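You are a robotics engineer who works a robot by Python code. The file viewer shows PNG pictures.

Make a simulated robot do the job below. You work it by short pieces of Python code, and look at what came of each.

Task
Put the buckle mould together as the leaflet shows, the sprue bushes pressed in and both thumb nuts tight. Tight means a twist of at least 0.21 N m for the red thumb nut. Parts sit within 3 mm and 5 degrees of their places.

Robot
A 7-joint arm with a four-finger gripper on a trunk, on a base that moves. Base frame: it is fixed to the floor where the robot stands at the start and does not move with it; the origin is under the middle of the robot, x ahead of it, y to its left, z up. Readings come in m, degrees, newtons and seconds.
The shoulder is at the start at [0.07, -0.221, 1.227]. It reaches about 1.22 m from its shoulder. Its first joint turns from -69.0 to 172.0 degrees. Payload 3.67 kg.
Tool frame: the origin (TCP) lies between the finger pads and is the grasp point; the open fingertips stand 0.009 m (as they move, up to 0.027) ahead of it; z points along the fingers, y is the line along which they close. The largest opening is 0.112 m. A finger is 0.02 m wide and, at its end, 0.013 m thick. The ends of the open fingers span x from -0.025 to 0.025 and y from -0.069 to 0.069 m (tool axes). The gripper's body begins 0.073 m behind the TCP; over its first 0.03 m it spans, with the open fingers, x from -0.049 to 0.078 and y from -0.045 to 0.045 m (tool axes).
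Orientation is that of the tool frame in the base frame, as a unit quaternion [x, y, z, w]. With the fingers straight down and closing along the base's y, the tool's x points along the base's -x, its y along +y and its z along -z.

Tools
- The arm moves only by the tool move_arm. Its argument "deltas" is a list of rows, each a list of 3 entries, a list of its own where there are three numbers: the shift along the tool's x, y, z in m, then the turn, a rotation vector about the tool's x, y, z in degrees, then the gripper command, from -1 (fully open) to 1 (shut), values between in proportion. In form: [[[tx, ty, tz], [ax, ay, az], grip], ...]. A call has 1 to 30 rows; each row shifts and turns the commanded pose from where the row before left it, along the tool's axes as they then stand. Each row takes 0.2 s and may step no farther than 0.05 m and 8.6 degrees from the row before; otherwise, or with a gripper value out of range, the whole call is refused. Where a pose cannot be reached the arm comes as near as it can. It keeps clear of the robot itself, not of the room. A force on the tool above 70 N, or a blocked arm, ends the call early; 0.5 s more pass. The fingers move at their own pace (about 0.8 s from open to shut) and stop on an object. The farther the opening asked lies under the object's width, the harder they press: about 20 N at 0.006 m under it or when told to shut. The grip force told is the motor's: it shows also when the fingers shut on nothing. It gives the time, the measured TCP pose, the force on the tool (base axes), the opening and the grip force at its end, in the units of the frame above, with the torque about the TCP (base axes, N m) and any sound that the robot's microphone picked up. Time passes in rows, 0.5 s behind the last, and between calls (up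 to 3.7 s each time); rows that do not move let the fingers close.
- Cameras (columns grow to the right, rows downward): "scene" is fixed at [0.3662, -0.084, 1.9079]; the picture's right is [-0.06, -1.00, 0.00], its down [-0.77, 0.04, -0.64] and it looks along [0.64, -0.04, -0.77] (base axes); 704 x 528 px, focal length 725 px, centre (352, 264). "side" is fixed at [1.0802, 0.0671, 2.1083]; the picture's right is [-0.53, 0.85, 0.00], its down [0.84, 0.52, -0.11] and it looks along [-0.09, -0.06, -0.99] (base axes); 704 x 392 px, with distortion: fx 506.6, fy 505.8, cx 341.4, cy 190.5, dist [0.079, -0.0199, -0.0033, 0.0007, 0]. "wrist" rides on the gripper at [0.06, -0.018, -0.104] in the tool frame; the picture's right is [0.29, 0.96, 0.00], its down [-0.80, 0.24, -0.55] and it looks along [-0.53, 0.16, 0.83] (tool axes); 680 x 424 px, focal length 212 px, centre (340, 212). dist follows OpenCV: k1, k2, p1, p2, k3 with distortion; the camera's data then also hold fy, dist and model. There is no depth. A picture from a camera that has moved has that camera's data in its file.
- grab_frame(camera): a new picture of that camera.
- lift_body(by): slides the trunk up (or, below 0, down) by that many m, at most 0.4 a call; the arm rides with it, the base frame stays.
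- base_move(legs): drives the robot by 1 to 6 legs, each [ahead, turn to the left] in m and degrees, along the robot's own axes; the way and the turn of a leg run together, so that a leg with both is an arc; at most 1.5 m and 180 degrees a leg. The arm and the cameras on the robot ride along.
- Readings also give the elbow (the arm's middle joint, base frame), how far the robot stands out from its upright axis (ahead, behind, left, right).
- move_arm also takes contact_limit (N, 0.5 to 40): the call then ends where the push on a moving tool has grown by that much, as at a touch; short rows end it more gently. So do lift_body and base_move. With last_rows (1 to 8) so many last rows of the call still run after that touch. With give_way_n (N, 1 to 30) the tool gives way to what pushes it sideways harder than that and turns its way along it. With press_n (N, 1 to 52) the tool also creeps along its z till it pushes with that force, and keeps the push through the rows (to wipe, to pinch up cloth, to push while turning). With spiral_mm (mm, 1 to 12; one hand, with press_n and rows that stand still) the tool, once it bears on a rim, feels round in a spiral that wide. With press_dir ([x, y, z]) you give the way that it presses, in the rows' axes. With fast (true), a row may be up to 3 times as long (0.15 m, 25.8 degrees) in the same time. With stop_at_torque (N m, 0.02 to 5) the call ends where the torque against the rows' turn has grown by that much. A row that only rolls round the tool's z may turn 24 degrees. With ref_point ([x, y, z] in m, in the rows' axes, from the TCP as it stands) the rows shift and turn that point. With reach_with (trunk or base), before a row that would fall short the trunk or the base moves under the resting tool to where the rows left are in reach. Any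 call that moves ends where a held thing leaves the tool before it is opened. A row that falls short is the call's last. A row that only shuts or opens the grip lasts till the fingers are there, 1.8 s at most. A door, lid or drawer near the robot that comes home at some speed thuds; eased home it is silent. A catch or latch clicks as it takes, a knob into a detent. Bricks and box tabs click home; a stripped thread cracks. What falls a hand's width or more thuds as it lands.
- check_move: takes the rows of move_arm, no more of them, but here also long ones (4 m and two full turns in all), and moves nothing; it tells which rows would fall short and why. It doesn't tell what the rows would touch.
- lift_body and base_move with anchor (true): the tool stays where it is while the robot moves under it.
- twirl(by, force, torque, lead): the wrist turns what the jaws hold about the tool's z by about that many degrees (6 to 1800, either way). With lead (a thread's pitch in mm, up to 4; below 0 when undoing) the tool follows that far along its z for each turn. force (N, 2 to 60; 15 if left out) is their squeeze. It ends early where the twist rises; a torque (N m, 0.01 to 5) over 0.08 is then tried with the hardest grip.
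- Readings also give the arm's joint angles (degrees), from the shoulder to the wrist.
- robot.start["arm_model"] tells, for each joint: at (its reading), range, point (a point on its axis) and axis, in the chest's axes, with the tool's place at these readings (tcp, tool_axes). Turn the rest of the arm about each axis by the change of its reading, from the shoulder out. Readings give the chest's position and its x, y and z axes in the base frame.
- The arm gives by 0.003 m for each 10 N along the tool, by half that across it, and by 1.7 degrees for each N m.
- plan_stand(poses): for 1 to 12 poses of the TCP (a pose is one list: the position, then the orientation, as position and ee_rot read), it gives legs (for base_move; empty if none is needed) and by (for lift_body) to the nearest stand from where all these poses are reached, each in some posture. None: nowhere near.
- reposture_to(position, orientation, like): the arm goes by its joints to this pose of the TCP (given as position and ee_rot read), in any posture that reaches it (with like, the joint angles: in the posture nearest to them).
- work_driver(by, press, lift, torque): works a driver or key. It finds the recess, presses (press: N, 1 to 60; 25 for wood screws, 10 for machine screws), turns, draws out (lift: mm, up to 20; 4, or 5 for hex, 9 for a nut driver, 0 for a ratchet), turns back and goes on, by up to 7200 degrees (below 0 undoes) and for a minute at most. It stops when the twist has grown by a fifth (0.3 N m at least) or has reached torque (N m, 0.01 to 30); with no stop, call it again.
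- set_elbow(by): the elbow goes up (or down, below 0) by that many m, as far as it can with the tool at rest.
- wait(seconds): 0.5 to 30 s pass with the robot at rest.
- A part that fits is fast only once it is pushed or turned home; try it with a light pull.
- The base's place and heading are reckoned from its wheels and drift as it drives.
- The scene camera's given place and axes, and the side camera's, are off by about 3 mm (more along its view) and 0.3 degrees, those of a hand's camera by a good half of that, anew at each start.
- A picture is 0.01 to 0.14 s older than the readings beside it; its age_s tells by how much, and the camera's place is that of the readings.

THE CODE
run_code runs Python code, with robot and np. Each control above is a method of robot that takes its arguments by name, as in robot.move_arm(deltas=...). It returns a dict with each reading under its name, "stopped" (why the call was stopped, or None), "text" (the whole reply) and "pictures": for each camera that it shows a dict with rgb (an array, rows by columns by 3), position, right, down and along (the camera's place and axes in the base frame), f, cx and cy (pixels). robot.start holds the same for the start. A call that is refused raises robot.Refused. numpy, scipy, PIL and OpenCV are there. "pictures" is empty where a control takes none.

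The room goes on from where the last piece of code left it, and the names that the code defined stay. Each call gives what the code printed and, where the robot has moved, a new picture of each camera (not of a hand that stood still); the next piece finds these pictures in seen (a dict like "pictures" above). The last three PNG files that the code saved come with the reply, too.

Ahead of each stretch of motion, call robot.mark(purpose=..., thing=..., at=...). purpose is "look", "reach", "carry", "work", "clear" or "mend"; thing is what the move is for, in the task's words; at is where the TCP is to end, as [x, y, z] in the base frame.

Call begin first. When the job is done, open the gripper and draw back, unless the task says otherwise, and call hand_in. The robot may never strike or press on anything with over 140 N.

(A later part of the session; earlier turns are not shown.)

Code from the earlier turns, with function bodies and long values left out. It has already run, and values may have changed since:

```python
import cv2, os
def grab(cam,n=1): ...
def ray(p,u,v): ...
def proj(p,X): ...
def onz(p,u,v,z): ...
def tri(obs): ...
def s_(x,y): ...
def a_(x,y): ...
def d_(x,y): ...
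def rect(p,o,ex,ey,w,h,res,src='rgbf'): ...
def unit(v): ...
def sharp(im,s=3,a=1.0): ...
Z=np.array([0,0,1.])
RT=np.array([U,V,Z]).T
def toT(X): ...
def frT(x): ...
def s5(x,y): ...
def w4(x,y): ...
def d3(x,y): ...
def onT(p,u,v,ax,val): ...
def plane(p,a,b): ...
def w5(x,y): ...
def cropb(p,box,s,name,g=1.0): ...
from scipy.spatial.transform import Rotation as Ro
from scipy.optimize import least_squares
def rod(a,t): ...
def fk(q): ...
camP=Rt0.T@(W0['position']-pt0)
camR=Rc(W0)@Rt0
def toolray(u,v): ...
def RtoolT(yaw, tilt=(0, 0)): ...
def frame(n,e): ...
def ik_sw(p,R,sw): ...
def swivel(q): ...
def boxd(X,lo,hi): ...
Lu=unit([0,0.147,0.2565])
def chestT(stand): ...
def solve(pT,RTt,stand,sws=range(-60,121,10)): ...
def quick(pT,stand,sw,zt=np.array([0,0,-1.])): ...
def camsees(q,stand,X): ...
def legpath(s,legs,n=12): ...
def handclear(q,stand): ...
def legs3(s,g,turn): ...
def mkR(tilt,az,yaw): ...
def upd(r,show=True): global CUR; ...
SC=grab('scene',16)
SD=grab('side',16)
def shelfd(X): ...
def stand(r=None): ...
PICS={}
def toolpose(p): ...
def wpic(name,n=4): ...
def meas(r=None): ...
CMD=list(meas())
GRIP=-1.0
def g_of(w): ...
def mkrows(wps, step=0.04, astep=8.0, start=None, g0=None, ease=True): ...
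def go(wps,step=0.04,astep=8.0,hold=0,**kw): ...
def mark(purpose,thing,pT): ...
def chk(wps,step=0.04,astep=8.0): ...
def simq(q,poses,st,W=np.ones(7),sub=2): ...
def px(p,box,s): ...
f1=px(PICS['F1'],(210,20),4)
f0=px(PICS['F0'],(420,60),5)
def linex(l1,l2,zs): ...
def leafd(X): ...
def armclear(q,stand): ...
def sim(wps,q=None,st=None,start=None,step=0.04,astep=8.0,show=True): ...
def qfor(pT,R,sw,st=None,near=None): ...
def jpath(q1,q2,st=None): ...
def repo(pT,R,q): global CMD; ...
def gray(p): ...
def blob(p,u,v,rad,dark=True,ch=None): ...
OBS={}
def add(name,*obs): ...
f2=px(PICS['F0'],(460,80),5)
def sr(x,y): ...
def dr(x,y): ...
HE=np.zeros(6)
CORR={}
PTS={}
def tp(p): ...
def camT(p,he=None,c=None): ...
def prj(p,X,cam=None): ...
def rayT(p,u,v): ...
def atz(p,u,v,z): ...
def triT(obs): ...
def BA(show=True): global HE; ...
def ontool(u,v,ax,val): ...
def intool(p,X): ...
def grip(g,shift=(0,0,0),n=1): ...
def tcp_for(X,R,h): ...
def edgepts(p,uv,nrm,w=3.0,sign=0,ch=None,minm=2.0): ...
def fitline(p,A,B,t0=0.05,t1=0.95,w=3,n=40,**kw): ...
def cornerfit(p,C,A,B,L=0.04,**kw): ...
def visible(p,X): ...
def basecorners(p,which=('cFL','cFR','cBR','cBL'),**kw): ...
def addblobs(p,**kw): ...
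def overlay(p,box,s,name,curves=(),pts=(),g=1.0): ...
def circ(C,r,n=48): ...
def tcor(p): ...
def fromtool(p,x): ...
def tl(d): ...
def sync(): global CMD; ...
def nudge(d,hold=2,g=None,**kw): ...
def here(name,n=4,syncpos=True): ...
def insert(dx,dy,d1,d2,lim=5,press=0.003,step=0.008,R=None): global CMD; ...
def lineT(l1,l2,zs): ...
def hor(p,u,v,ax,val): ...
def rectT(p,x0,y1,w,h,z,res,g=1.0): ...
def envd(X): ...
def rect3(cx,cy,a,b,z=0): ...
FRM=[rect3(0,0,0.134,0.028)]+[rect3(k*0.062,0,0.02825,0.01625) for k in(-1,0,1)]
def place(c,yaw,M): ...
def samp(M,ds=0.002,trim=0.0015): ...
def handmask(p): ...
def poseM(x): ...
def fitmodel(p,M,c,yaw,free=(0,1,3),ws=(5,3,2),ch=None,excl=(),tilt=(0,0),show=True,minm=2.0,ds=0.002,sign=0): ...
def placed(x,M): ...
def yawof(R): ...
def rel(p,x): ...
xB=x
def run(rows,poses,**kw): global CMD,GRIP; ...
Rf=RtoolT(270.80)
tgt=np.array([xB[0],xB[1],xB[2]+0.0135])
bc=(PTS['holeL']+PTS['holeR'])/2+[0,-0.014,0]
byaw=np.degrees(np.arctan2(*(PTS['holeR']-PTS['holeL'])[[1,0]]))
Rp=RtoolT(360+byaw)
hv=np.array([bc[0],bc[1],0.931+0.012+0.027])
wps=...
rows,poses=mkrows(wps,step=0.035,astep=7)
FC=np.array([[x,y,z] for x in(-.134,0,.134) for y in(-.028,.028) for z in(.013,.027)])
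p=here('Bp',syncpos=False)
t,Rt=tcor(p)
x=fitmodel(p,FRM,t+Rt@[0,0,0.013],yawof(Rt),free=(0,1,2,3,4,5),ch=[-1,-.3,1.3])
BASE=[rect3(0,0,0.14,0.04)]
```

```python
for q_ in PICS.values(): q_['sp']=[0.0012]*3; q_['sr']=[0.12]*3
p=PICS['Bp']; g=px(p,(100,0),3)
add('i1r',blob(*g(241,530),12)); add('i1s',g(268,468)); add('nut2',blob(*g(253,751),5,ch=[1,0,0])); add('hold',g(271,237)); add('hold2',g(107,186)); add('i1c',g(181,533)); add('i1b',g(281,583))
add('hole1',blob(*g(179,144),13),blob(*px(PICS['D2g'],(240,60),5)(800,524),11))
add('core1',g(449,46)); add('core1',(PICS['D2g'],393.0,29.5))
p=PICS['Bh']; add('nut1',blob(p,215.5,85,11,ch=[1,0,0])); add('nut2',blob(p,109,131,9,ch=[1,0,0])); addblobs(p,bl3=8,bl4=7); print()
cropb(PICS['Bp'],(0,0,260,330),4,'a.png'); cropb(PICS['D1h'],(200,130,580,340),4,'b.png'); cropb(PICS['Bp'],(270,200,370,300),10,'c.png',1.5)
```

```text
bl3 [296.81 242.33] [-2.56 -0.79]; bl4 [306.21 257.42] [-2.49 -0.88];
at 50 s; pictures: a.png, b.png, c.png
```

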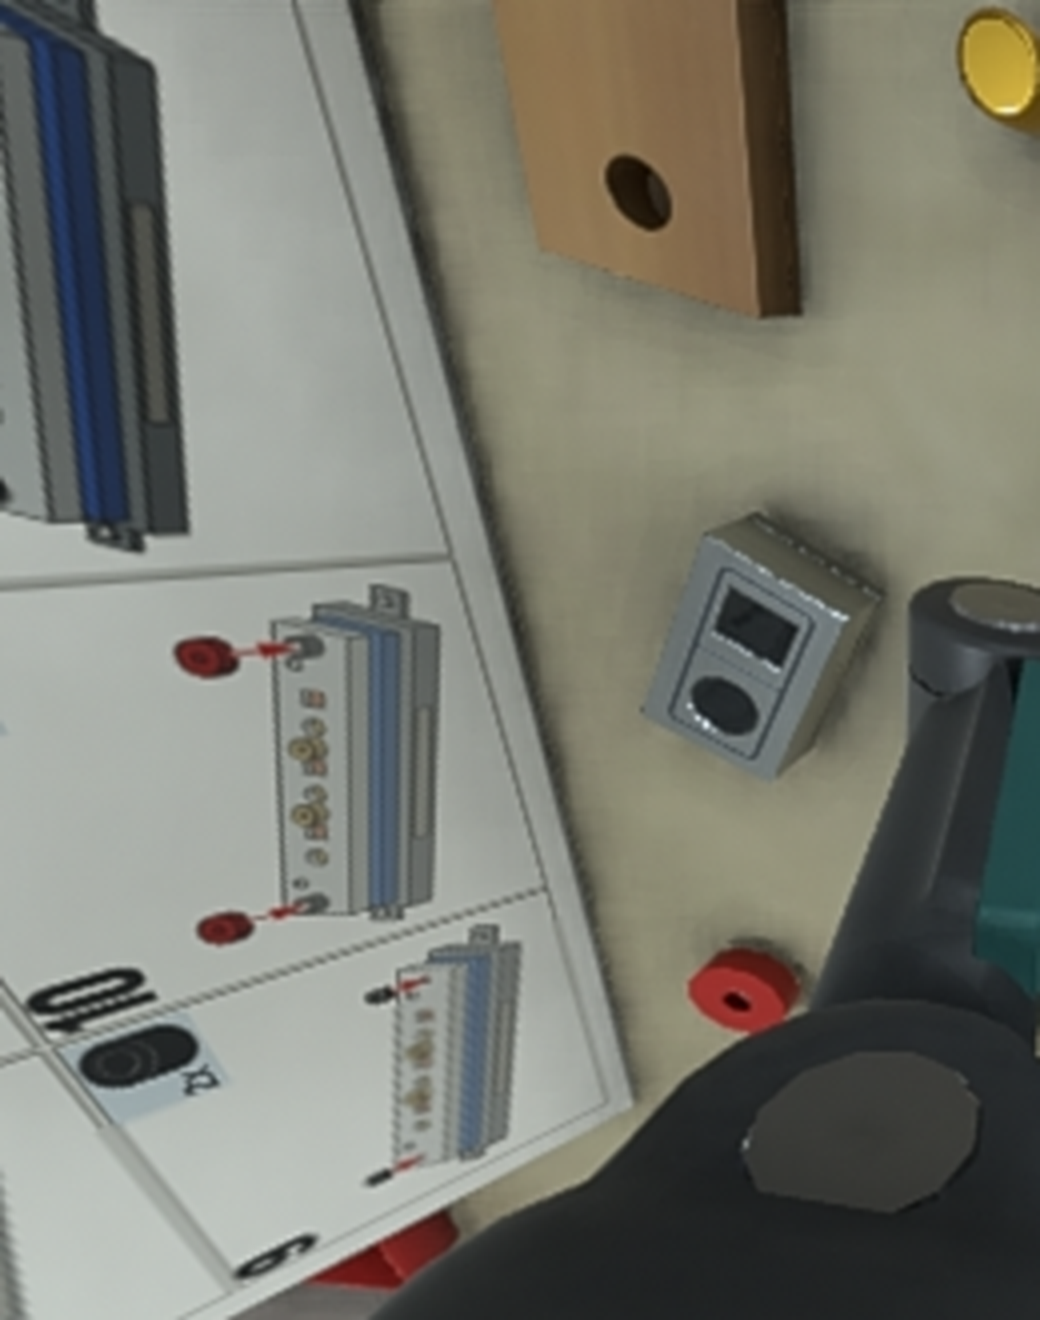

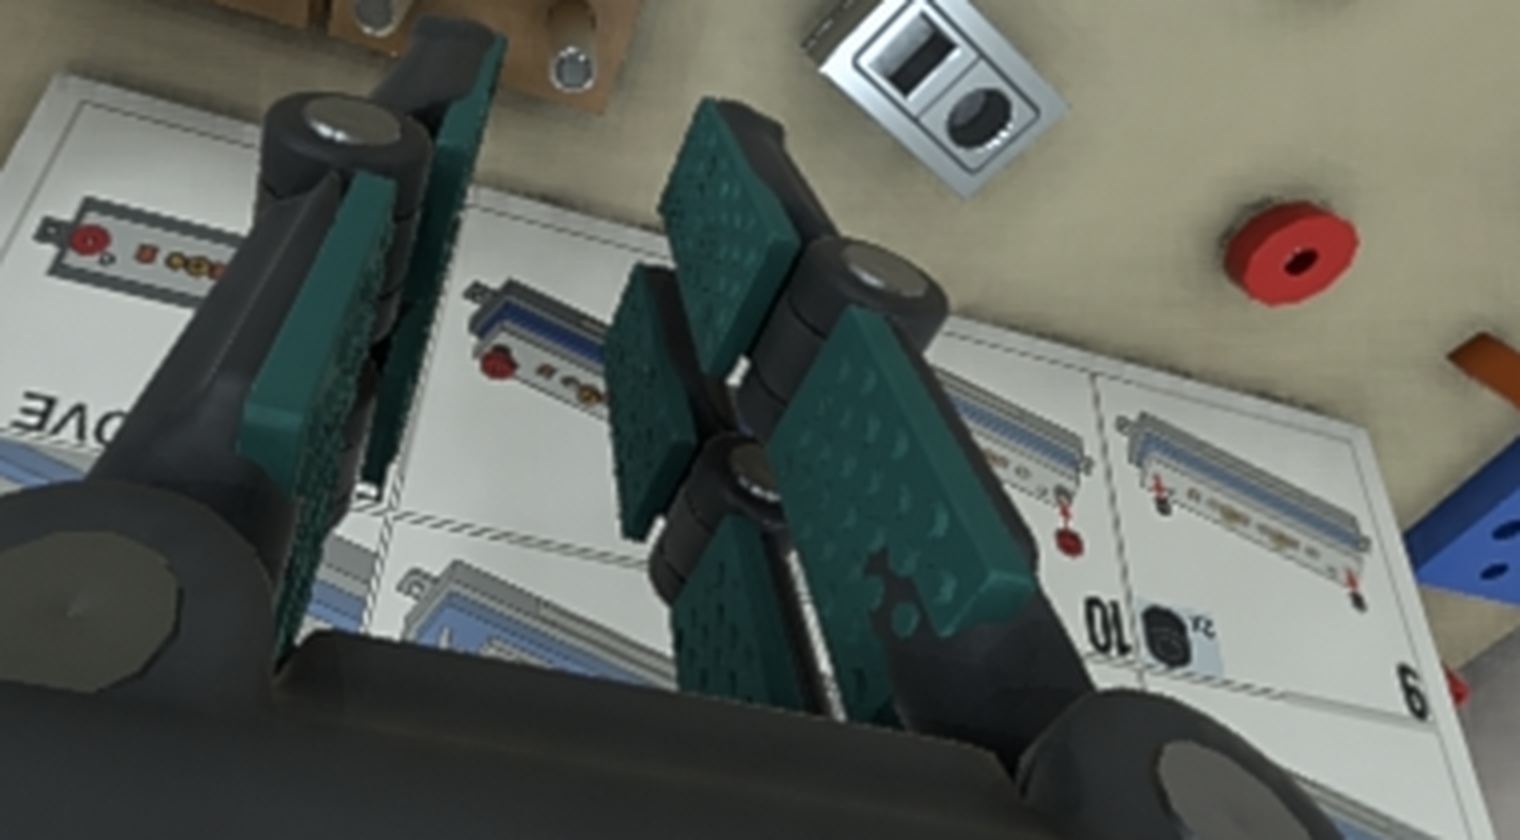

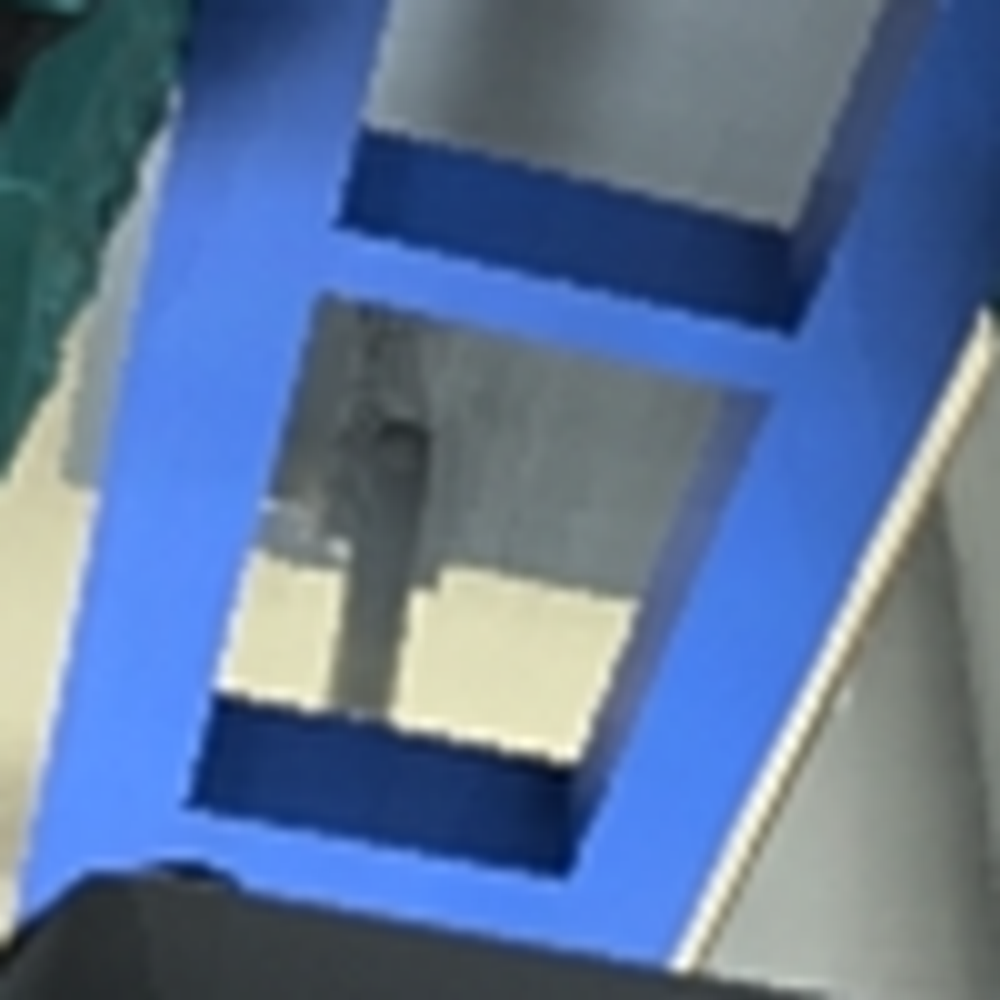

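```python
a=px(PICS['Bp'],(0,0),4); b=px(PICS['D1h'],(200,130),4); c=px(PICS['Bp'],(270,200),10)
RED=[-.5,1,0]
def redb(p,u,v,rad): return blob(p,u,v,rad,ch=[-1,1,0])
add('lfA',redb(*a(207,657),12),redb(*f2(690,1037),8)); add('lfB',redb(*a(224,928),10),redb(*b(1069,541),6),redb(*f2(1024,1217),9),redb(PICS['D2g'],544,321,7))
add('lfg1',a(547,888),b(1094,373)); add('lfg2',a(451,556),f2(658,896)); add('lfg0',a(607,1102),b(1351,441)); add('lfc',a(635,1105),b(1366,429),(PICS['D1p'],514.5,246.5))
add('cBL',c(62,481))
LINES=[]
def addline(p,n1,n2,t0=0.03,t1=0.97,w=4,n=60,**kw):
    a,b=PTS[n1],PTS[n2]; X=a+np.linspace(t0,t1,n)[:,None]*(b-a); uv=prj(p,X); t=unit(uv[-1]-uv[0]); nr=np.array([-t[1],t[0]])
    e,_=edgepts(p,uv,[nr]*n,w,**kw); s=(e-uv[0])@t; d=(e-uv[0])@nr; best=None
    for i in range(len(e)):
        for j in range(i+3,len(e),2):
            k=(d[j]-d[i])/(s[j]-s[i]); inl=np.abs(d-d[i]-k*(s-s[i]))<0.35
            if best is None or inl.sum()>best.sum(): best=inl
    k,c0=np.polyfit(s[best],d[best],1); ss=np.percentile(s[best],[5,35,65,95]); pts=uv[0]+ss[:,None]*t+(c0+k*ss)[:,None]*nr
    LINES.append((p,n1,n2,pts)); print('line',n1,n2,best.sum(),(c0+k*ss).round(2)); return pts
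def BA(show=False,only=None):
    global HE
    names=[n for n in OBS if len(OBS[n])>=2]; pics={}
    for n in names:
        for i,(p,u,v) in OBS[n].items(): pics.setdefault(i,[p,[],[],[]]); pics[i][1].append(names.index(n)); pics[i][2].append((u,v))
    for p,n1,n2,pts in LINES: pics.setdefault(id(p),[p,[],[],[]])[3].append((names.index(n1),names.index(n2),pts))
    ids=list(pics); X0=np.array([PTS[n] if n in PTS else triT(OBS[n].values()) for n in names]); N=6+6*len(ids)
    TP={i:tp(pics[i][0]) for i in ids if 'rd' in pics[i][0]}
    cz=[names.index(n) for n in ('cFL','cFR','cBR','cBL','holeL','holeR')]
    def f(x,det=False):
        he=x[:6]; C=x[6:N].reshape(-1,6); X=x[N:].reshape(-1,3); r=[he[:3]/0.002,he[3:]/np.radians(0.2)]; D={}; Rh=camR@Ro.from_rotvec(he[3:]).as_matrix().T; RC=Ro.from_rotvec(C[:,3:]).as_matrix()
        for i,c,Rk in zip(ids,C,RC):
            p,k,uv,ln=pics[i]
            if i in TP: R=Rk@TP[i][1]; cam=(TP[i][0]+c[:3]+R@(camP+he[:3]),Rh@R.T)
            else: cam=camT(p,he,c)
            e=prj(p,X[k],cam)-uv if k else np.zeros((0,2)); D[i]=e; e=e.ravel()/0.35
            for k1,k2,pts in ln:
                nn=np.cross(cam[1]@(X[k1]-cam[0]),cam[1]@(X[k2]-cam[0])); e=np.r_[e,(np.c_[(pts-[340,212]),np.full(len(pts),212.4)]@nn)/np.hypot(*nn[:2])/0.25]
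            r.append(np.sign(e)*np.sqrt(2*1.5**2*(np.sqrt(1+(e/1.5)**2)-1)))
            r+=[c[:3]/(np.array(p.get('sp',[0.0012]*3)) if 'rd' in p else 0.008),c[3:]/np.radians(np.array(p.get('sr',[0.12]*3)) if 'rd' in p else 0.7)]
        r.append((X[cz,2]-X[cz,2].mean())/0.0001)
        return D if det else np.concatenate(r)
    s=least_squares(f,np.r_[HE,np.concatenate([CORR.get(i,np.zeros(6)) for i in ids]),X0.ravel()],x_scale=1e-3,ftol=1e-6)
    HE=s.x[:6]; cov=np.linalg.inv(s.jac.T@s.jac); sd=np.sqrt(np.diag(cov))
    for j,i in enumerate(ids): CORR[i]=s.x[6+6*j:12+6*j]
    for j,n in enumerate(names): PTS[n]=s.x[N+3*j:][:3]
    print('HE mm',(HE[:3]*1e3).round(2),np.degrees(HE[3:]).round(2),'sd',(sd[:3]*1e3).round(2),np.degrees(sd[3:6]).round(2))
    D=f(s.x,True); nm={id(p):k for k,p in PICS.items()}
    for i in ids:
        e=np.linalg.norm(D[i],axis=1); print(' ',nm.get(i,'fixed'),(CORR[i][:3]*1e3).round(1),np.degrees(CORR[i][3:]).round(2),'rms %.2f'%np.sqrt((e**2).mean()),[(names[k],float(round(x,1))) for k,x in zip(pics[i][1],e) if x>0.9])
    if show:
        for j,n in enumerate(names): print(n,PTS[n].round(4),end='; ')
BA()
p=PICS['Bp']; addline(p,'cBL','cBR',0.52,0.86,w=2.2,ch=[-1,0,1]); addline(p,'cBL','cFL',0.65,0.95,w=2.5,n=14)
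for nm_,segs in dict(F1=[('cFL','cFR'),('cBL','cBR'),('cFL','cBL'),('cFR','cBR')],D1p=[('cFL','cFR'),('cFL','cBL'),('cFR','cBR')]).items():
    for s_1 in segs: addline(PICS[nm_],*s_1,w=2)
addline(PICS['F0'],'cFL','cFR',0.4,0.97,w=2); addline(PICS['F0'],'cBL','cBR',0.4,0.9,w=2); addline(PICS['D1p'],'cBL','cBR',0.5,0.95,w=2)
BA(True)
```

```text
HE mm [-1.16  0.68  1.18] [ 0.01 -0.09  0.02] sd [0.75 0.67 1.43] [0.08 0.09 0.11]
  F1 [-0.2  0.9 -0.5] [-0.03 -0.06  0.1 ] rms 0.48 [('cBL', 1.0), ('hold', 1.0), ('sp2', 1.1)]
  F0 [ 0.5 -0.2 -0.4] [-0.    0.01 -0.03] rms 0.64 [('lfA', 1.4), ('lfB', 1.4)]
  fixed [-1.7  4.   4.4] [ 0.06  0.15 -0.01] rms 0.28 []
  D1p [ 0.1 -0.1 -0.1] [ 0.08 -0.06 -0.04] rms 0.30 []
  D1h [ 0.8 -0.8  0. ] [-0.01  0.04 -0.06] rms 0.48 [('core1', 1.5), ('lfc', 1.0)]
  fixed [ 0.8 12.5  5.6] [-0.25 -0.4  -0.01] rms 0.46 [('dow2', 1.4)]
  D2p [-0.2  1.1 -1. ] [ 0.02  0.01 -0.06] rms 0.32 []
  Bp [ 0.  -1.   0.6] [-0.06 -0.04  0.04] rms 0.30 []
  D1g [ 0.3 -0.2 -0.4] [-0.04 -0.01  0.04] rms 0.36 []
  D2g [-0.7 -0.3  1. ] [ 0.05  0.   -0.03] rms 0.67 [('hold', 1.2), ('core1', 1.5)]
  Bh [-0.5  0.4  0.7] [ 0.01 -0.01  0.03] rms 0.05 []
line cBL cBR 53 [-0.29 -0.25 -0.2  -0.14]
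line cBL cFL 14 [ 0.06 -0.   -0.06 -0.12]
line cFL cFR 58 [-0.25 -0.2  -0.15 -0.09]
line cBL cBR 54 [-0.25 -0.3  -0.35 -0.41]
line cFL cBL 45 [-0.54 -0.52 -0.49 -0.47]
line cFR cBR 39 [0.03 0.18 0.49 0.59]
line cFL cFR 59 [0.45 0.37 0.3  0.24]
line cFL cBL 45 [-0.22 -0.18 -0.12 -0.1 ]
line cFR cBR 53 [0.28 0.3  0.32 0.33]
line cFL cFR 58 [-0.01  0.21  0.39  0.53]
line cBL cBR 51 [ 0.07  0.02 -0.03 -0.06]
line cBL cBR 60 [-0.13 -0.13 -0.13 -0.12]
HE mm [-0.89  0.7   1.3 ] [-0.   -0.13  0.02] sd [0.73 0.66 1.43] [0.07 0.09 0.11]
  F1 [-0.1  0.5 -0.8] [ 0.02 -0.06  0.11] rms 0.48 [('hold', 1.1), ('sp2', 1.3)]
  F0 [ 0.6 -0.1 -0.6] [-0.01  0.01 -0.02] rms 0.65 [('lfA', 1.4), ('lfB', 1.5)]
  fixed [-2.8  4.2  4.8] [ 0.05  0.11 -0.02] rms 0.29 []
  D1p [ 0.  -0.1 -0.3] [ 0.09 -0.08 -0.06] rms 0.38 []
  D1h [ 0.8 -0.8  0. ] [-0.03  0.03 -0.06] rms 0.48 [('core1', 1.5), ('lfc', 1.0)]
  fixed [ 0.7 12.1  6.4] [-0.25 -0.43 -0.01] rms 0.46 [('dow2', 1.4)]
  D2p [-0.   1.2 -0.5] [ 0.02  0.01 -0.09] rms 0.51 []
  Bp [-0.2 -1.1  0.7] [-0.09 -0.04  0.05] rms 0.30 []
  D1g [ 0.3 -0.2 -0.4] [-0.05 -0.01  0.04] rms 0.36 []
  D2g [-0.7 -0.3  1. ] [ 0.04 -0.   -0.03] rms 0.67 [('hold', 1.2), ('core1', 1.5)]
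  Bh [-0.6  0.4  0.7] [ 0.   -0.01  0.05] rms 0.06 []
holeR [0.5092 0.093  0.8727]; holeL [0.305  0.0939 0.8727]; cFR [0.5466 0.0394 0.8727]; cFL [0.2677 0.0401 0.8727]; cBL [0.2678 0.1194 0.8727]; cBR [0.5469 0.119  0.8728]; tab [0.5686 0.0675 0.8556]; tab2 [0.5697 0.0919 0.854 ]; hold [0.4281 0.2091 0.8681]; hold2 [0.4274 0.2496 0.8665]; dow1 [0.4426 0.2288 0.9071]; dow2 [0.4825 0.2282 0.9092]; bush1 [0.5174 0.2287 0.8794]; bush2 [0.5576 0.2288 0.8786]; nut1 [0.1489 0.1775 0.8673]; nut2 [0.2247 0.2329 0.8674]; sp1 [0.2686 0.1612 0.8624]; sp2 [0.1832 0.0551 0.8623]; bl1 [0.0576 0.0783 0.8655]; bl2 [0.0716 0.0978 0.8659]; bl3 [0.0688 0.3014 0.8655]; bl4 [0.0544 0.3204 0.8655]; i1b [0.3198 0.2118 0.8733]; i1c [0.3306 0.2415 0.8735]; i1d [0.3825 0.2207 0.8736]; i1r [0.3393 0.221  0.8742]; i1s [0.3631 0.2117 0.8741]; lf10 [0.3448 0.3228 0.9329]; lfn [0.3729 0.3135 0.9178]; lfn2 [0.4387 0.306  0.9042]; core1 [0.4799 0.1623 0.8781]; hole1 [0.4423 0.2291 0.8681]; lfA [0.3373 0.3055 0.9005]; lfB [0.2711 0.3136 0.9136]; lfg1 [0.2535 0.285  0.8639]; lfg2 [0.356  0.283  0.8666]; lfg0 [0.1559 0.2838 0.8654]; lfc [0.1479 0.2798 0.8593];
at 50 s; pictures: none, as the robot has not moved
```

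```python
p=PICS['Bp']; t,Rt=tcor(p)
xF=fitmodel(p,FRM,t+Rt@[0,0,0.013],yawof(Rt),free=(0,1,2,3,5),ch=[-1,-.3,1.3]); h,Rr=rel(p,xF)
cs=np.array([PTS[k] for k in('cFL','cFR','cBR','cBL')]); bc=cs.mean(0); e=(cs[1]-cs[0])+(cs[2]-cs[3]); byaw=np.degrees(np.arctan2(e[1],e[0])); print('base',bc,byaw,(PTS['holeL']+PTS['holeR'])/2-bc,np.degrees(np.arctan2(*(PTS['holeR']-PTS['holeL'])[[1,0]])))
print('frame-base',(xF[:3]-bc).round(4),np.degrees(xF[3])-byaw)
S2=grab('scene',8); D2=grab('side',8); CORR[id(S2)]=CORR[id(SC)]; CORR[id(D2)]=CORR[id(SD)]
FH=[circ([sx*0.1215,0,0],0.0045) for sx in(-1,1)]+[circ([sx*0.102,0.014,0],0.0052) for sx in(-1,1)]
overlay(S2,(330,370,450,500),8,'a.png',placed(xF,FRM+FH)+place(bc,byaw,BASE),g=1.3)
overlay(D2,(270,130,350,230),10,'b.png',placed(xF,FRM+FH)+place(bc,byaw,BASE),g=1.1)
overlay(PICS['D2p'],(330,95,390,155),12,'c.png',[circ(bc+[0.1215,0,z],0.004) for z in (0,0.03,0.058)],g=1.3)
print(triT([px(PICS['F1'],(210,20),4)(162,264),f0(284,470),px(PICS['D2p'],(315,110),12)(540,200)]),triT([f1(1019,545),px(PICS['D1p'],(260,50),7)(786,626),px(PICS['D1i'],(315,110),12)(820,490)]))
```

```text
fit [0.4079 0.0785 0.9548] yaw -0.17 tilt [0.   0.04] inl 417/425 rms 0.20 sd [0.05 0.02 0.06 0.36 0.99]
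   in tool [-0.0016  0.0003  0.0119] x-axis [1.     0.0064 0.0039] z-axis [ 0.0039  0.0019 -1.    ] tool yaw 0.19 tool z [ 0.0033 -0.0018 -1.    ]
base [0.4072 0.0795 0.8727] -0.11993734311911815 [-0.0001  0.014  -0.    ] -0.2617029028017487
frame-base [ 0.0007 -0.001   0.0821] -0.05394808174392436
[0.5281 0.0789 0.9318] [0.2869 0.0796 0.9332]
at 50 s; pictures: a.png, b.png, c.png
```

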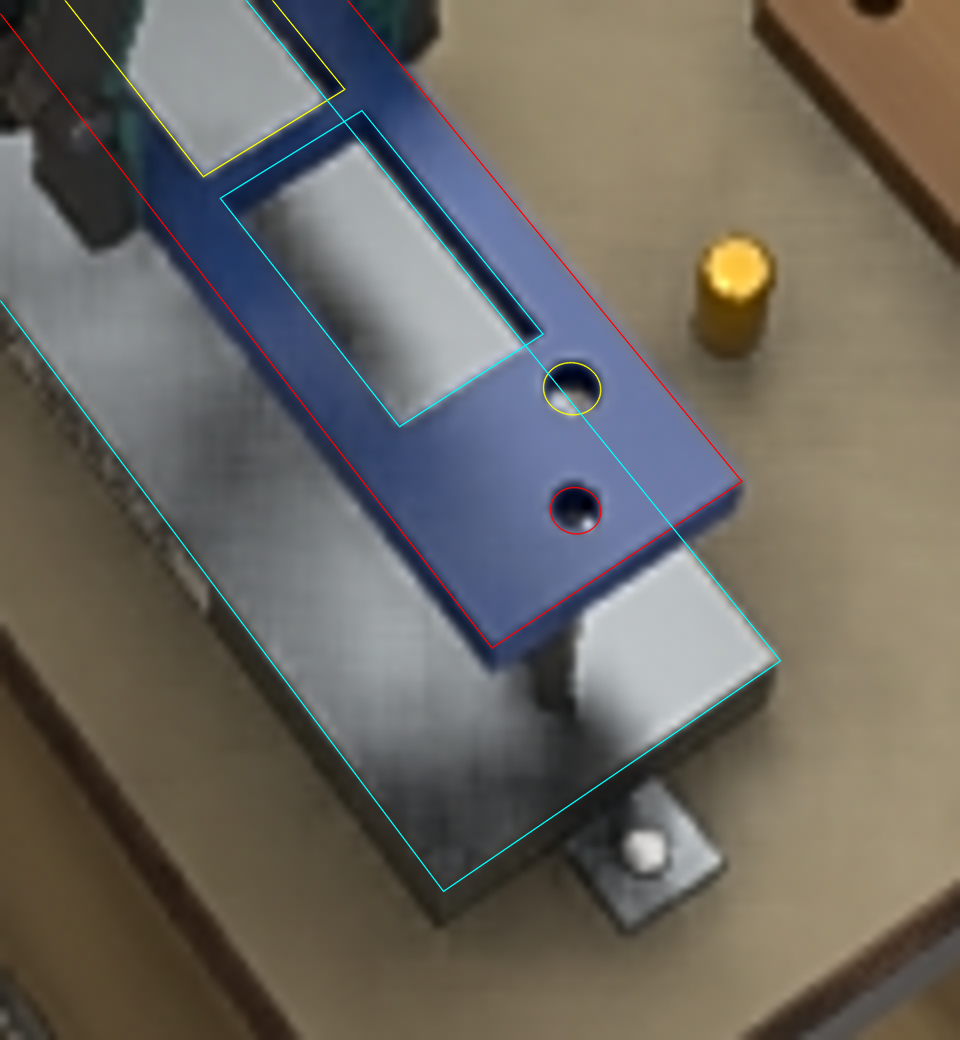

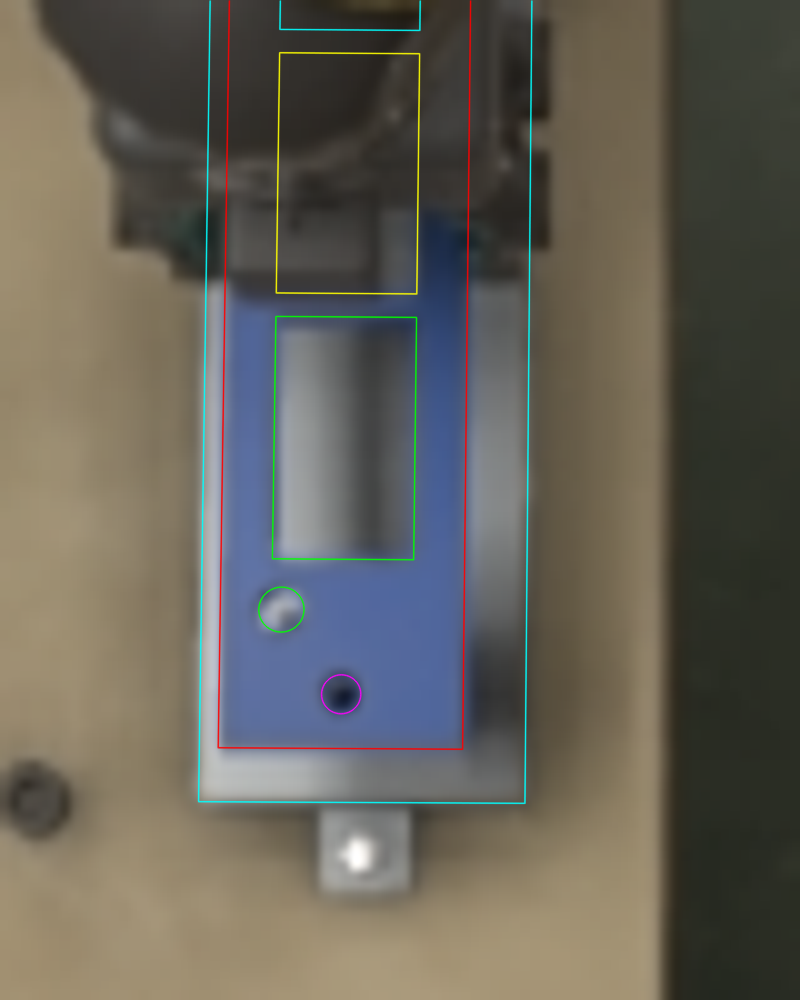

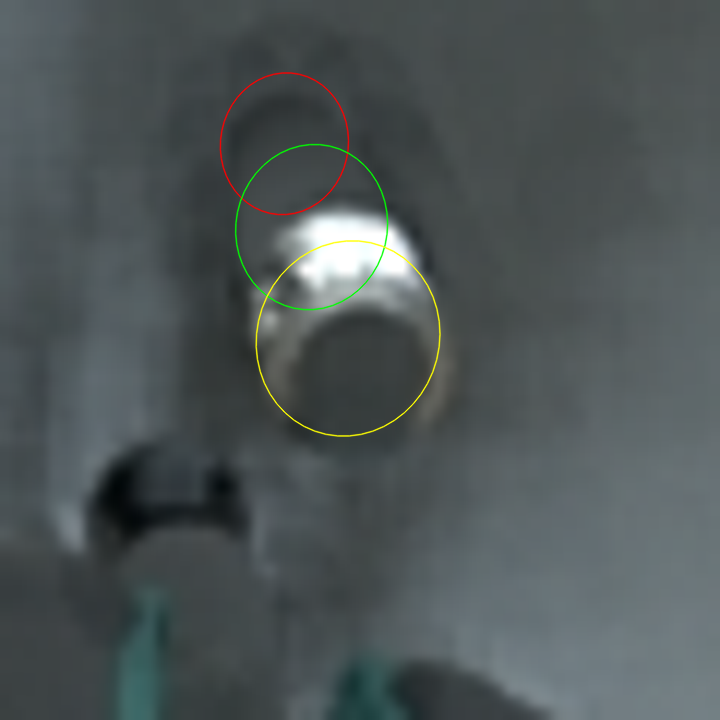

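```python
CMD[0]=tcor(p)[0].copy(); d=bc-xF[:3]
a=CMD[0]+[d[0],d[1],-0.004]; b=CMD[0]+[d[0],d[1],-0.073]
mark('carry','blue frame',b+[0,0,0.005]); r=go([(a,),(b,)],step=0.006,contact_limit=8); p=here('Bi',syncpos=False)
print('expected seated TCP z',bc[2]+0.014+0.0119)
```

```text
t 51.5 stop stopped in row 7: the force on the tool changed by as much as was asked; the commanded pose now lies on the row's line, as far along as the tool got pos [ 0.9391 -0.1312  0.9432] F [-1.6, -0.8, -2.9] T [-0.03, 0.07, -0.02] w 0.0561 19.7 q [140.7, 13.8, -1.7, 119.0, -25.4, -22.8, -33.4] sw 10
   T [0.4077 0.0813 0.9432] err mm [-1.1  1.5 49.4] deg [-0.14 -0.08  0.07] FT [ 1.8 -0.2 -2.9] TT [-0.01 -0.08 -0.02] chestz 1.2267 []
   pic pose [0.4082 0.082  0.9428] minus cmd [ 0.6  0.7 -0.4]
expected seated TCP z 0.8986253497918946
at 52 s; pictures: scene, wrist, side
```

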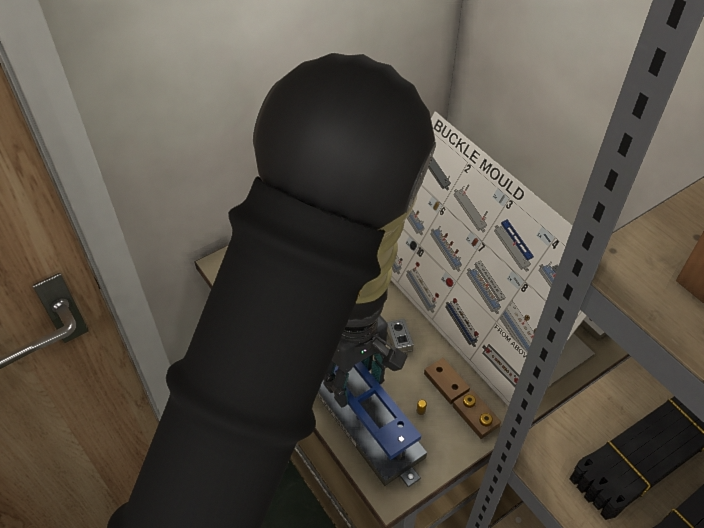

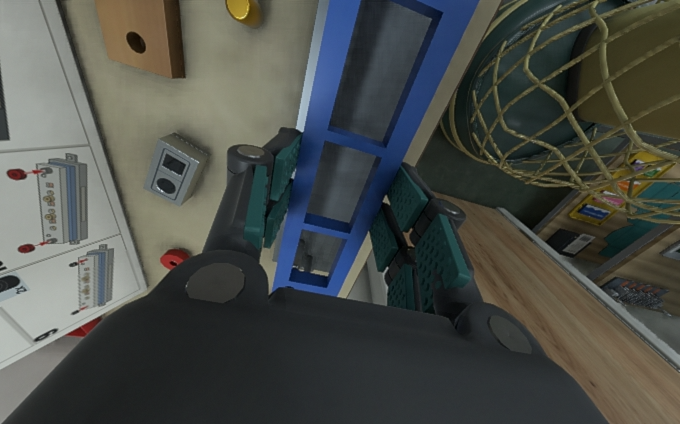

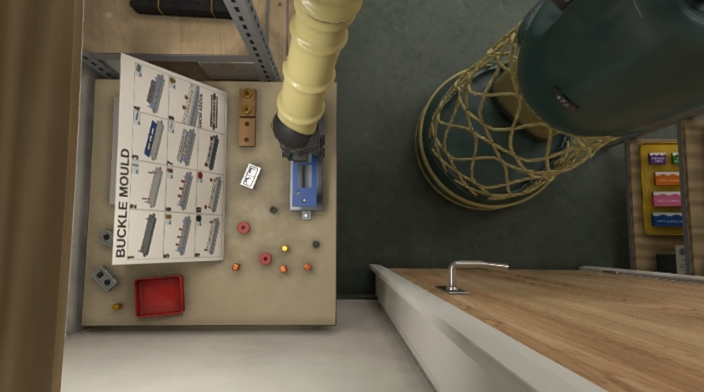

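```python
t,Rt=tcor(p); x=fitmodel(p,FRM,t+Rt@[0,0,0.012],yawof(Rt),free=(0,1,2,3,5),ch=[-1,-.3,1.3]); h,Rr=rel(p,x)
S2=grab('scene',8); D2=grab('side',8); CORR[id(S2)]=CORR[id(SC)]; CORR[id(D2)]=CORR[id(SD)]
cropb(S2,(360,400,450,490),8,'a.png',1.3); cropb(D2,(275,165,345,235),10,'b.png')
```

```text
fit [0.4066 0.0816 0.9308] yaw -0.14 tilt [0. 0.] inl 418/424 rms 0.17 sd [0.06 0.02 0.07 0.32 0.94]
   in tool [-0.0017  0.0003  0.012 ] x-axis [1.     0.0058 0.0038] z-axis [ 0.0038  0.0014 -1.    ] tool yaw 0.20 tool z [ 0.0038 -0.0014 -1.    ]
at 52 s; pictures: a.png, b.png
```

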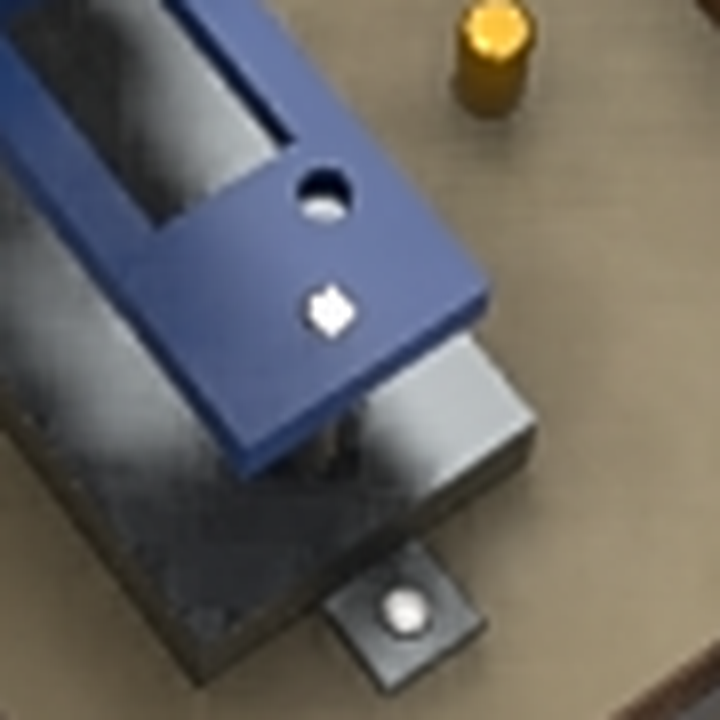

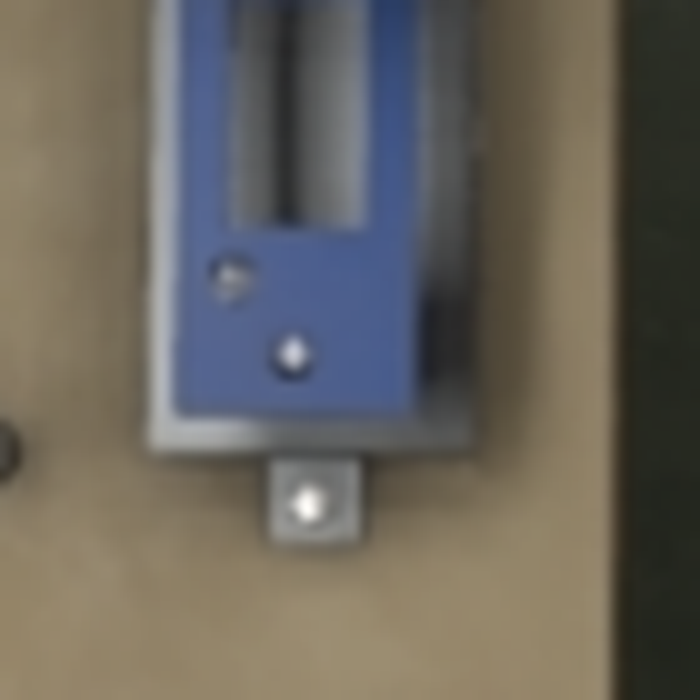

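```python
CMD=[np.array([0.4082,0.0795,0.943]),Rp]; b=CMD[0]+[0.0003,0,-0.050]
mark('carry','blue frame',b+[0,0,0.005]); r=go([(b,)],step=0.006,contact_limit=14); p=here('Bi2',syncpos=False)
t,Rt=tcor(p); x=fitmodel(p,FRM,t+Rt@[0,0,0.012],yawof(Rt),free=(0,1,2,3,5),ch=[-1,-.3,1.3]); h,Rr=rel(p,x)
```

```text
t 52.6 stop stopped in row 3: the force on the tool changed by as much as was asked; the commanded pose now lies on the row's line, as far along as the tool got pos [ 0.9393 -0.1316  0.9429] F [-0.9, 0.6, -3.1] T [0.01, 0.01, -0.09] w 0.0561 20.0 q [140.7, 13.9, -1.8, 119.0, -25.4, -22.7, -33.5] sw 10
   T [0.4077 0.0817 0.9429] err mm [-0.8  2.2 49.9] deg [-0.11  0.03  0.07] FT [ 0.5 -1.  -3.1] TT [-0.01 -0.   -0.09] chestz 1.2266 []
   pic pose [0.4083 0.0824 0.9425] minus cmd [ 0.5  0.7 -0.4]
fit [0.4067 0.0822 0.9312] yaw -0.08 tilt [ 0.   -0.04] inl 416/424 rms 0.15 sd [0.05 0.02 0.06 0.32 0.91]
   in tool [-0.0016  0.0002  0.0113] x-axis [1.     0.0052 0.0014] z-axis [ 0.0014  0.0013 -1.    ] tool yaw 0.22 tool z [ 0.0021 -0.0013 -1.    ]
at 53 s; pictures: scene, wrist, side
```

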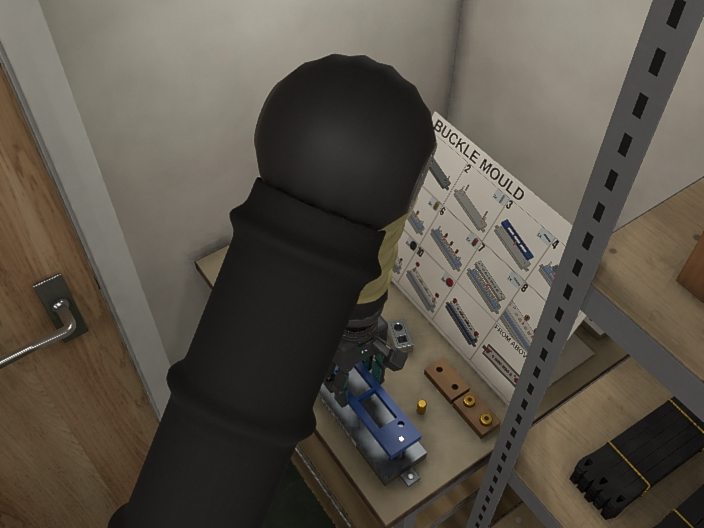

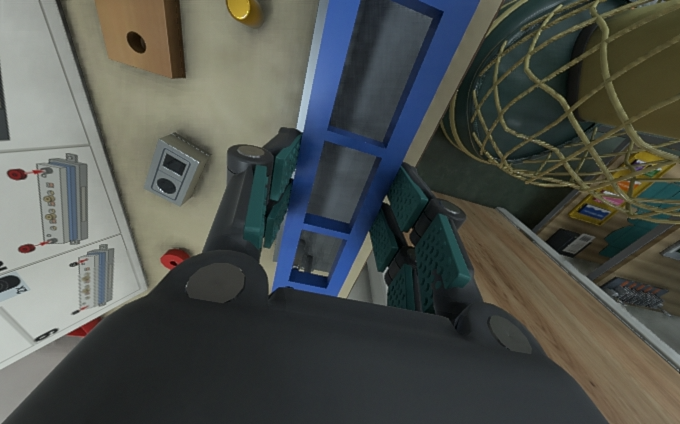

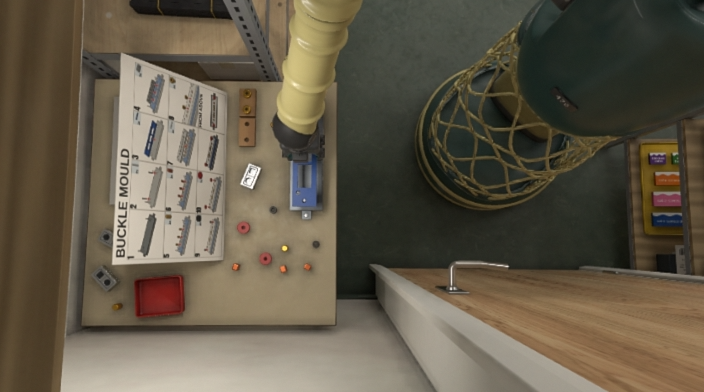

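```python
LN=unit(np.cross([1,0,0],Lu))
def match(p,ref,X,nrm,half=0.008,search=6,S=4):
    # find in p the landmark X by warping a planar patch from ref
    u,v=prj(p,X)[0]; o,R=camT(p); dist=(X-o)@R[2]; hp=int(np.clip(half*212.4/dist,4,14)*S); sp=search*S
    xs=u+np.arange(-hp,hp+1)/S; ys=v+np.arange(-hp,hp+1)/S; Xg,Yg=np.meshgrid(xs,ys)
    W=np.stack([(Xg-340)/212.4,(Yg-212)/212.4,np.ones_like(Xg)],-1)@R; P3=o+W*(((X-o)@nrm)/(W@nrm))[...,None]
    uv=prj(ref,P3.reshape(-1,3)).reshape(*Xg.shape,2)
    if uv.min()<0 or uv[...,0].max()>679 or uv[...,1].max()>423: return None
    uv=uv.astype(np.float32); T=cv2.remap(ref['rgbf'].astype(np.float32),uv[...,0],uv[...,1],cv2.INTER_CUBIC)
    xs=u+np.arange(-hp-sp,hp+sp+1)/S; ys=v+np.arange(-hp-sp,hp+sp+1)/S; Xg,Yg=np.meshgrid(xs.astype(np.float32),ys.astype(np.float32))
    I=cv2.remap(p['rgbf'].astype(np.float32),Xg,Yg,cv2.INTER_CUBIC); m=cv2.matchTemplate(I,T,cv2.TM_CCOEFF_NORMED); j,i=np.unravel_index(m.argmax(),m.shape)
    if not(0<i<m.shape[1]-1 and 0<j<m.shape[0]-1): return None
    par=lambda a,b,c:0.5*(a-c)/(a-2*b+c)
    return u+(i+par(*m[j,i-1:i+2])-sp)/S,v+(j+par(*m[j-1:j+2,i])-sp)/S,m.max()
MOVED=set(['dow1','dow2','bl1','bl2','bl3','bl4'])
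def reloc(p,names=None,lines=(),search=6,thr=0.85,sp=(0.0015,)*3,sr=(0.12,)*3,verbose=True,extra=()):
    obs=list(extra); hm=handmask(p); o=camT(p)[0]
    for n in names or PTS:
        if n in MOVED or n not in PTS or not visible(p,PTS[n]): continue
        X=PTS[n]; u,v=prj(p,X)[0]
        if hm[int(v),int(u)]: continue
        refs=[q for q,_,_ in OBS[n].values() if 'rd' in q and q is not p]
        refs.sort(key=lambda q:-unit(camT(q)[0]-X)@unit(o-X)); ms=[match(p,q,X,LN if n.startswith('lf') else Z,search=search) for q in refs[:2]]; ms=[m for m in ms if m]
        if ms:
            m=max(ms,key=lambda m:m[2])
            if m[2]>thr: obs.append((n,m[0],m[1]))
    X=np.array([PTS[n] for n,_,_ in obs]).reshape(-1,3); uv=np.array([o_[1:] for o_ in obs]).reshape(-1,2); L=[]
    def f(c):
        cam=camT(p,HE,c); e=((prj(p,X,cam)-uv).ravel()/0.35) if len(X) else np.zeros(0)
        for A,B_,pts in L:
            nn=np.cross(cam[1]@(A-cam[0]),cam[1]@(B_-cam[0])); e=np.r_[e,(np.c_[(pts-[340,212]),np.full(len(pts),212.4)]@nn)/np.hypot(*nn[:2])/0.25]
        return np.r_[np.sign(e)*np.sqrt(1.5**2*np.log1p((e/1.5)**2)),c[:3]/sp,c[3:]/np.radians(sr)]
    c0=CORR.get(id(p),np.zeros(6))
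    if len(X)>=2:
        c0=least_squares(lambda c:np.r_[(prj(p,X,camT(p,HE,c))-uv).ravel()/0.5,c[:3]/sp,c[3:]/np.radians(sr)],c0,x_scale=1e-3,loss='soft_l1').x
    s=least_squares(f,c0,x_scale=1e-3); CORR[id(p)]=s.x
    for ln in lines:
        n1,n2,t0,t1=ln[:4]; pts=addline(p,n1,n2,t0,t1,**(ln[4] if len(ln)>4 else dict(w=2.2))); LINES.pop(); L.append((PTS[n1],PTS[n2],pts))
    s=least_squares(f,s.x,x_scale=1e-3); CORR[id(p)]=s.x; sd=np.sqrt(np.diag(np.linalg.inv(s.jac.T@s.jac)))
    e=np.linalg.norm(prj(p,X)-uv,axis=1) if len(X) else []
    if verbose: print('reloc',(s.x[:3]*1e3).round(1),np.degrees(s.x[3:]).round(2),'sd',(sd[:3]*1e3).round(2),' '.join('%s:%.1f'%(o_[0],x) for o_,x in zip(obs,e)),'\n   tool at',tcor(p)[0].round(4))
    return obs
for nm_ in('Bi','Bi2'):
    p=PICS[nm_]; reloc(p,lines=[('cBL','cBR',0.52,0.83,dict(w=2.2,ch=[1,1,1]))])
    t,Rt=tcor(p); x=fitmodel(p,FRM,t+Rt@[0,0,0.012],yawof(Rt),free=(0,1,2,3,5),ch=[-1,-.3,1.3]); print('frame-base',(x[:3]-bc).round(4),np.degrees(x[3])-byaw)
overlay(p,(260,200,380,310),9,'a.png',placed(x,FRM)+place(bc,byaw,BASE)+[circ(bc+[-0.1208,0,z],0.004) for z in(0,0.02)]+[circ(PTS['holeL']+[0,0,0.035],0.0047)],g=1.5)
cropb(PICS['D1i'],(0,190,130,290),8,'b.png',1.3); cropb(PICS['D1p'],(30,170,170,270),8,'c.png',1.3)
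```

```text
Traceback (most recent call last):
  File "code46", line 45, in <module>
    p=PICS[nm_]; reloc(p,lines=[('cBL','cBR',0.52,0.83,dict(w=2.2,ch=[1,1,1]))])
                 ~~~~~^^^^^^^^^^^^^^^^^^^^^^^^^^^^^^^^^^^^^^^^^^^^^^^^^^^^^^^^^^
  File "code46", line 23, in reloc
    refs=[q for q,_,_ in OBS[n].values() if 'rd' in q and q is not p]
                         ~~~^^^
KeyError: 'i1a'
at 53 s; pictures: none, as the robot has not moved
```

```python
for k in list(PTS):
    if k not in OBS: del PTS[k]
for nm_ in('Bi','Bi2'):
    p=PICS[nm_]; reloc(p,lines=[('cBL','cBR',0.52,0.83,dict(w=2.2,ch=[1,1,1]))])
    t,Rt=tcor(p); x=fitmodel(p,FRM,t+Rt@[0,0,0.012],yawof(Rt),free=(0,1,2,3,5),ch=[-1,-.3,1.3]); print('frame-base',(x[:3]-bc).round(4),np.degrees(x[3])-byaw)
overlay(p,(260,200,380,310),9,'a.png',placed(x,FRM)+place(bc,byaw,BASE)+[circ(bc+[-0.1208,0,z],0.004) for z in(0,0.02)]+[circ(PTS['holeL']+[0,0,0.035],0.0047)],g=1.5)
overlay(PICS['D1i'],(0,190,130,290),8,'b.png',[circ(bc+[0.1208,0,z],0.004) for z in(0,0.044,0.06)],g=1.3); overlay(PICS['D1p'],(30,170,170,270),8,'c.png',[circ(bc+[0.1208,0,z],0.004) for z in(0,0.044,0.06)],g=1.3)
```

```text
line cBL cBR 51 [0.12 0.19 0.28 0.38]
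reloc [-0.4 -1.8  0.3] [0.   0.06 0.02] sd [0.24 0.13 0.37] hold:0.1 hold2:0.3 i1b:0.2 i1c:0.1 i1r:0.2 i1s:0.2 hole1:0.1 lfA:0.2 lfB:0.1 lfg1:0.0 lfg2:0.3 lfg0:0.2 lfc:1.0 
   tool at [0.4078 0.0802 0.9431]
fit [0.4062 0.0798 0.9312] yaw -0.11 tilt [0.   0.07] inl 418/424 rms 0.17 sd [0.06 0.02 0.07 0.32 0.94]
frame-base [-0.0011  0.0004  0.0584] 0.004998311428828034
line cBL cBR 51 [0.18 0.25 0.34 0.44]
reloc [-0.5 -1.9  0.4] [0.01 0.05 0.02] sd [0.24 0.13 0.37] hold:0.2 hold2:0.3 i1b:0.2 i1c:0.1 i1r:0.1 i1s:0.4 hole1:0.1 lfA:0.2 lfB:0.1 lfg1:0.1 lfg2:0.3 lfg0:0.2 lfc:1.1 
   tool at [0.4078 0.0805 0.9429]
fit [0.4062 0.0803 0.9315] yaw -0.06 tilt [0.   0.01] inl 416/424 rms 0.15 sd [0.05 0.02 0.06 0.32 0.91]
frame-base [-0.001   0.0008  0.0588] 0.05813842595273252
at 53 s; pictures: a.png, b.png, c.png
```

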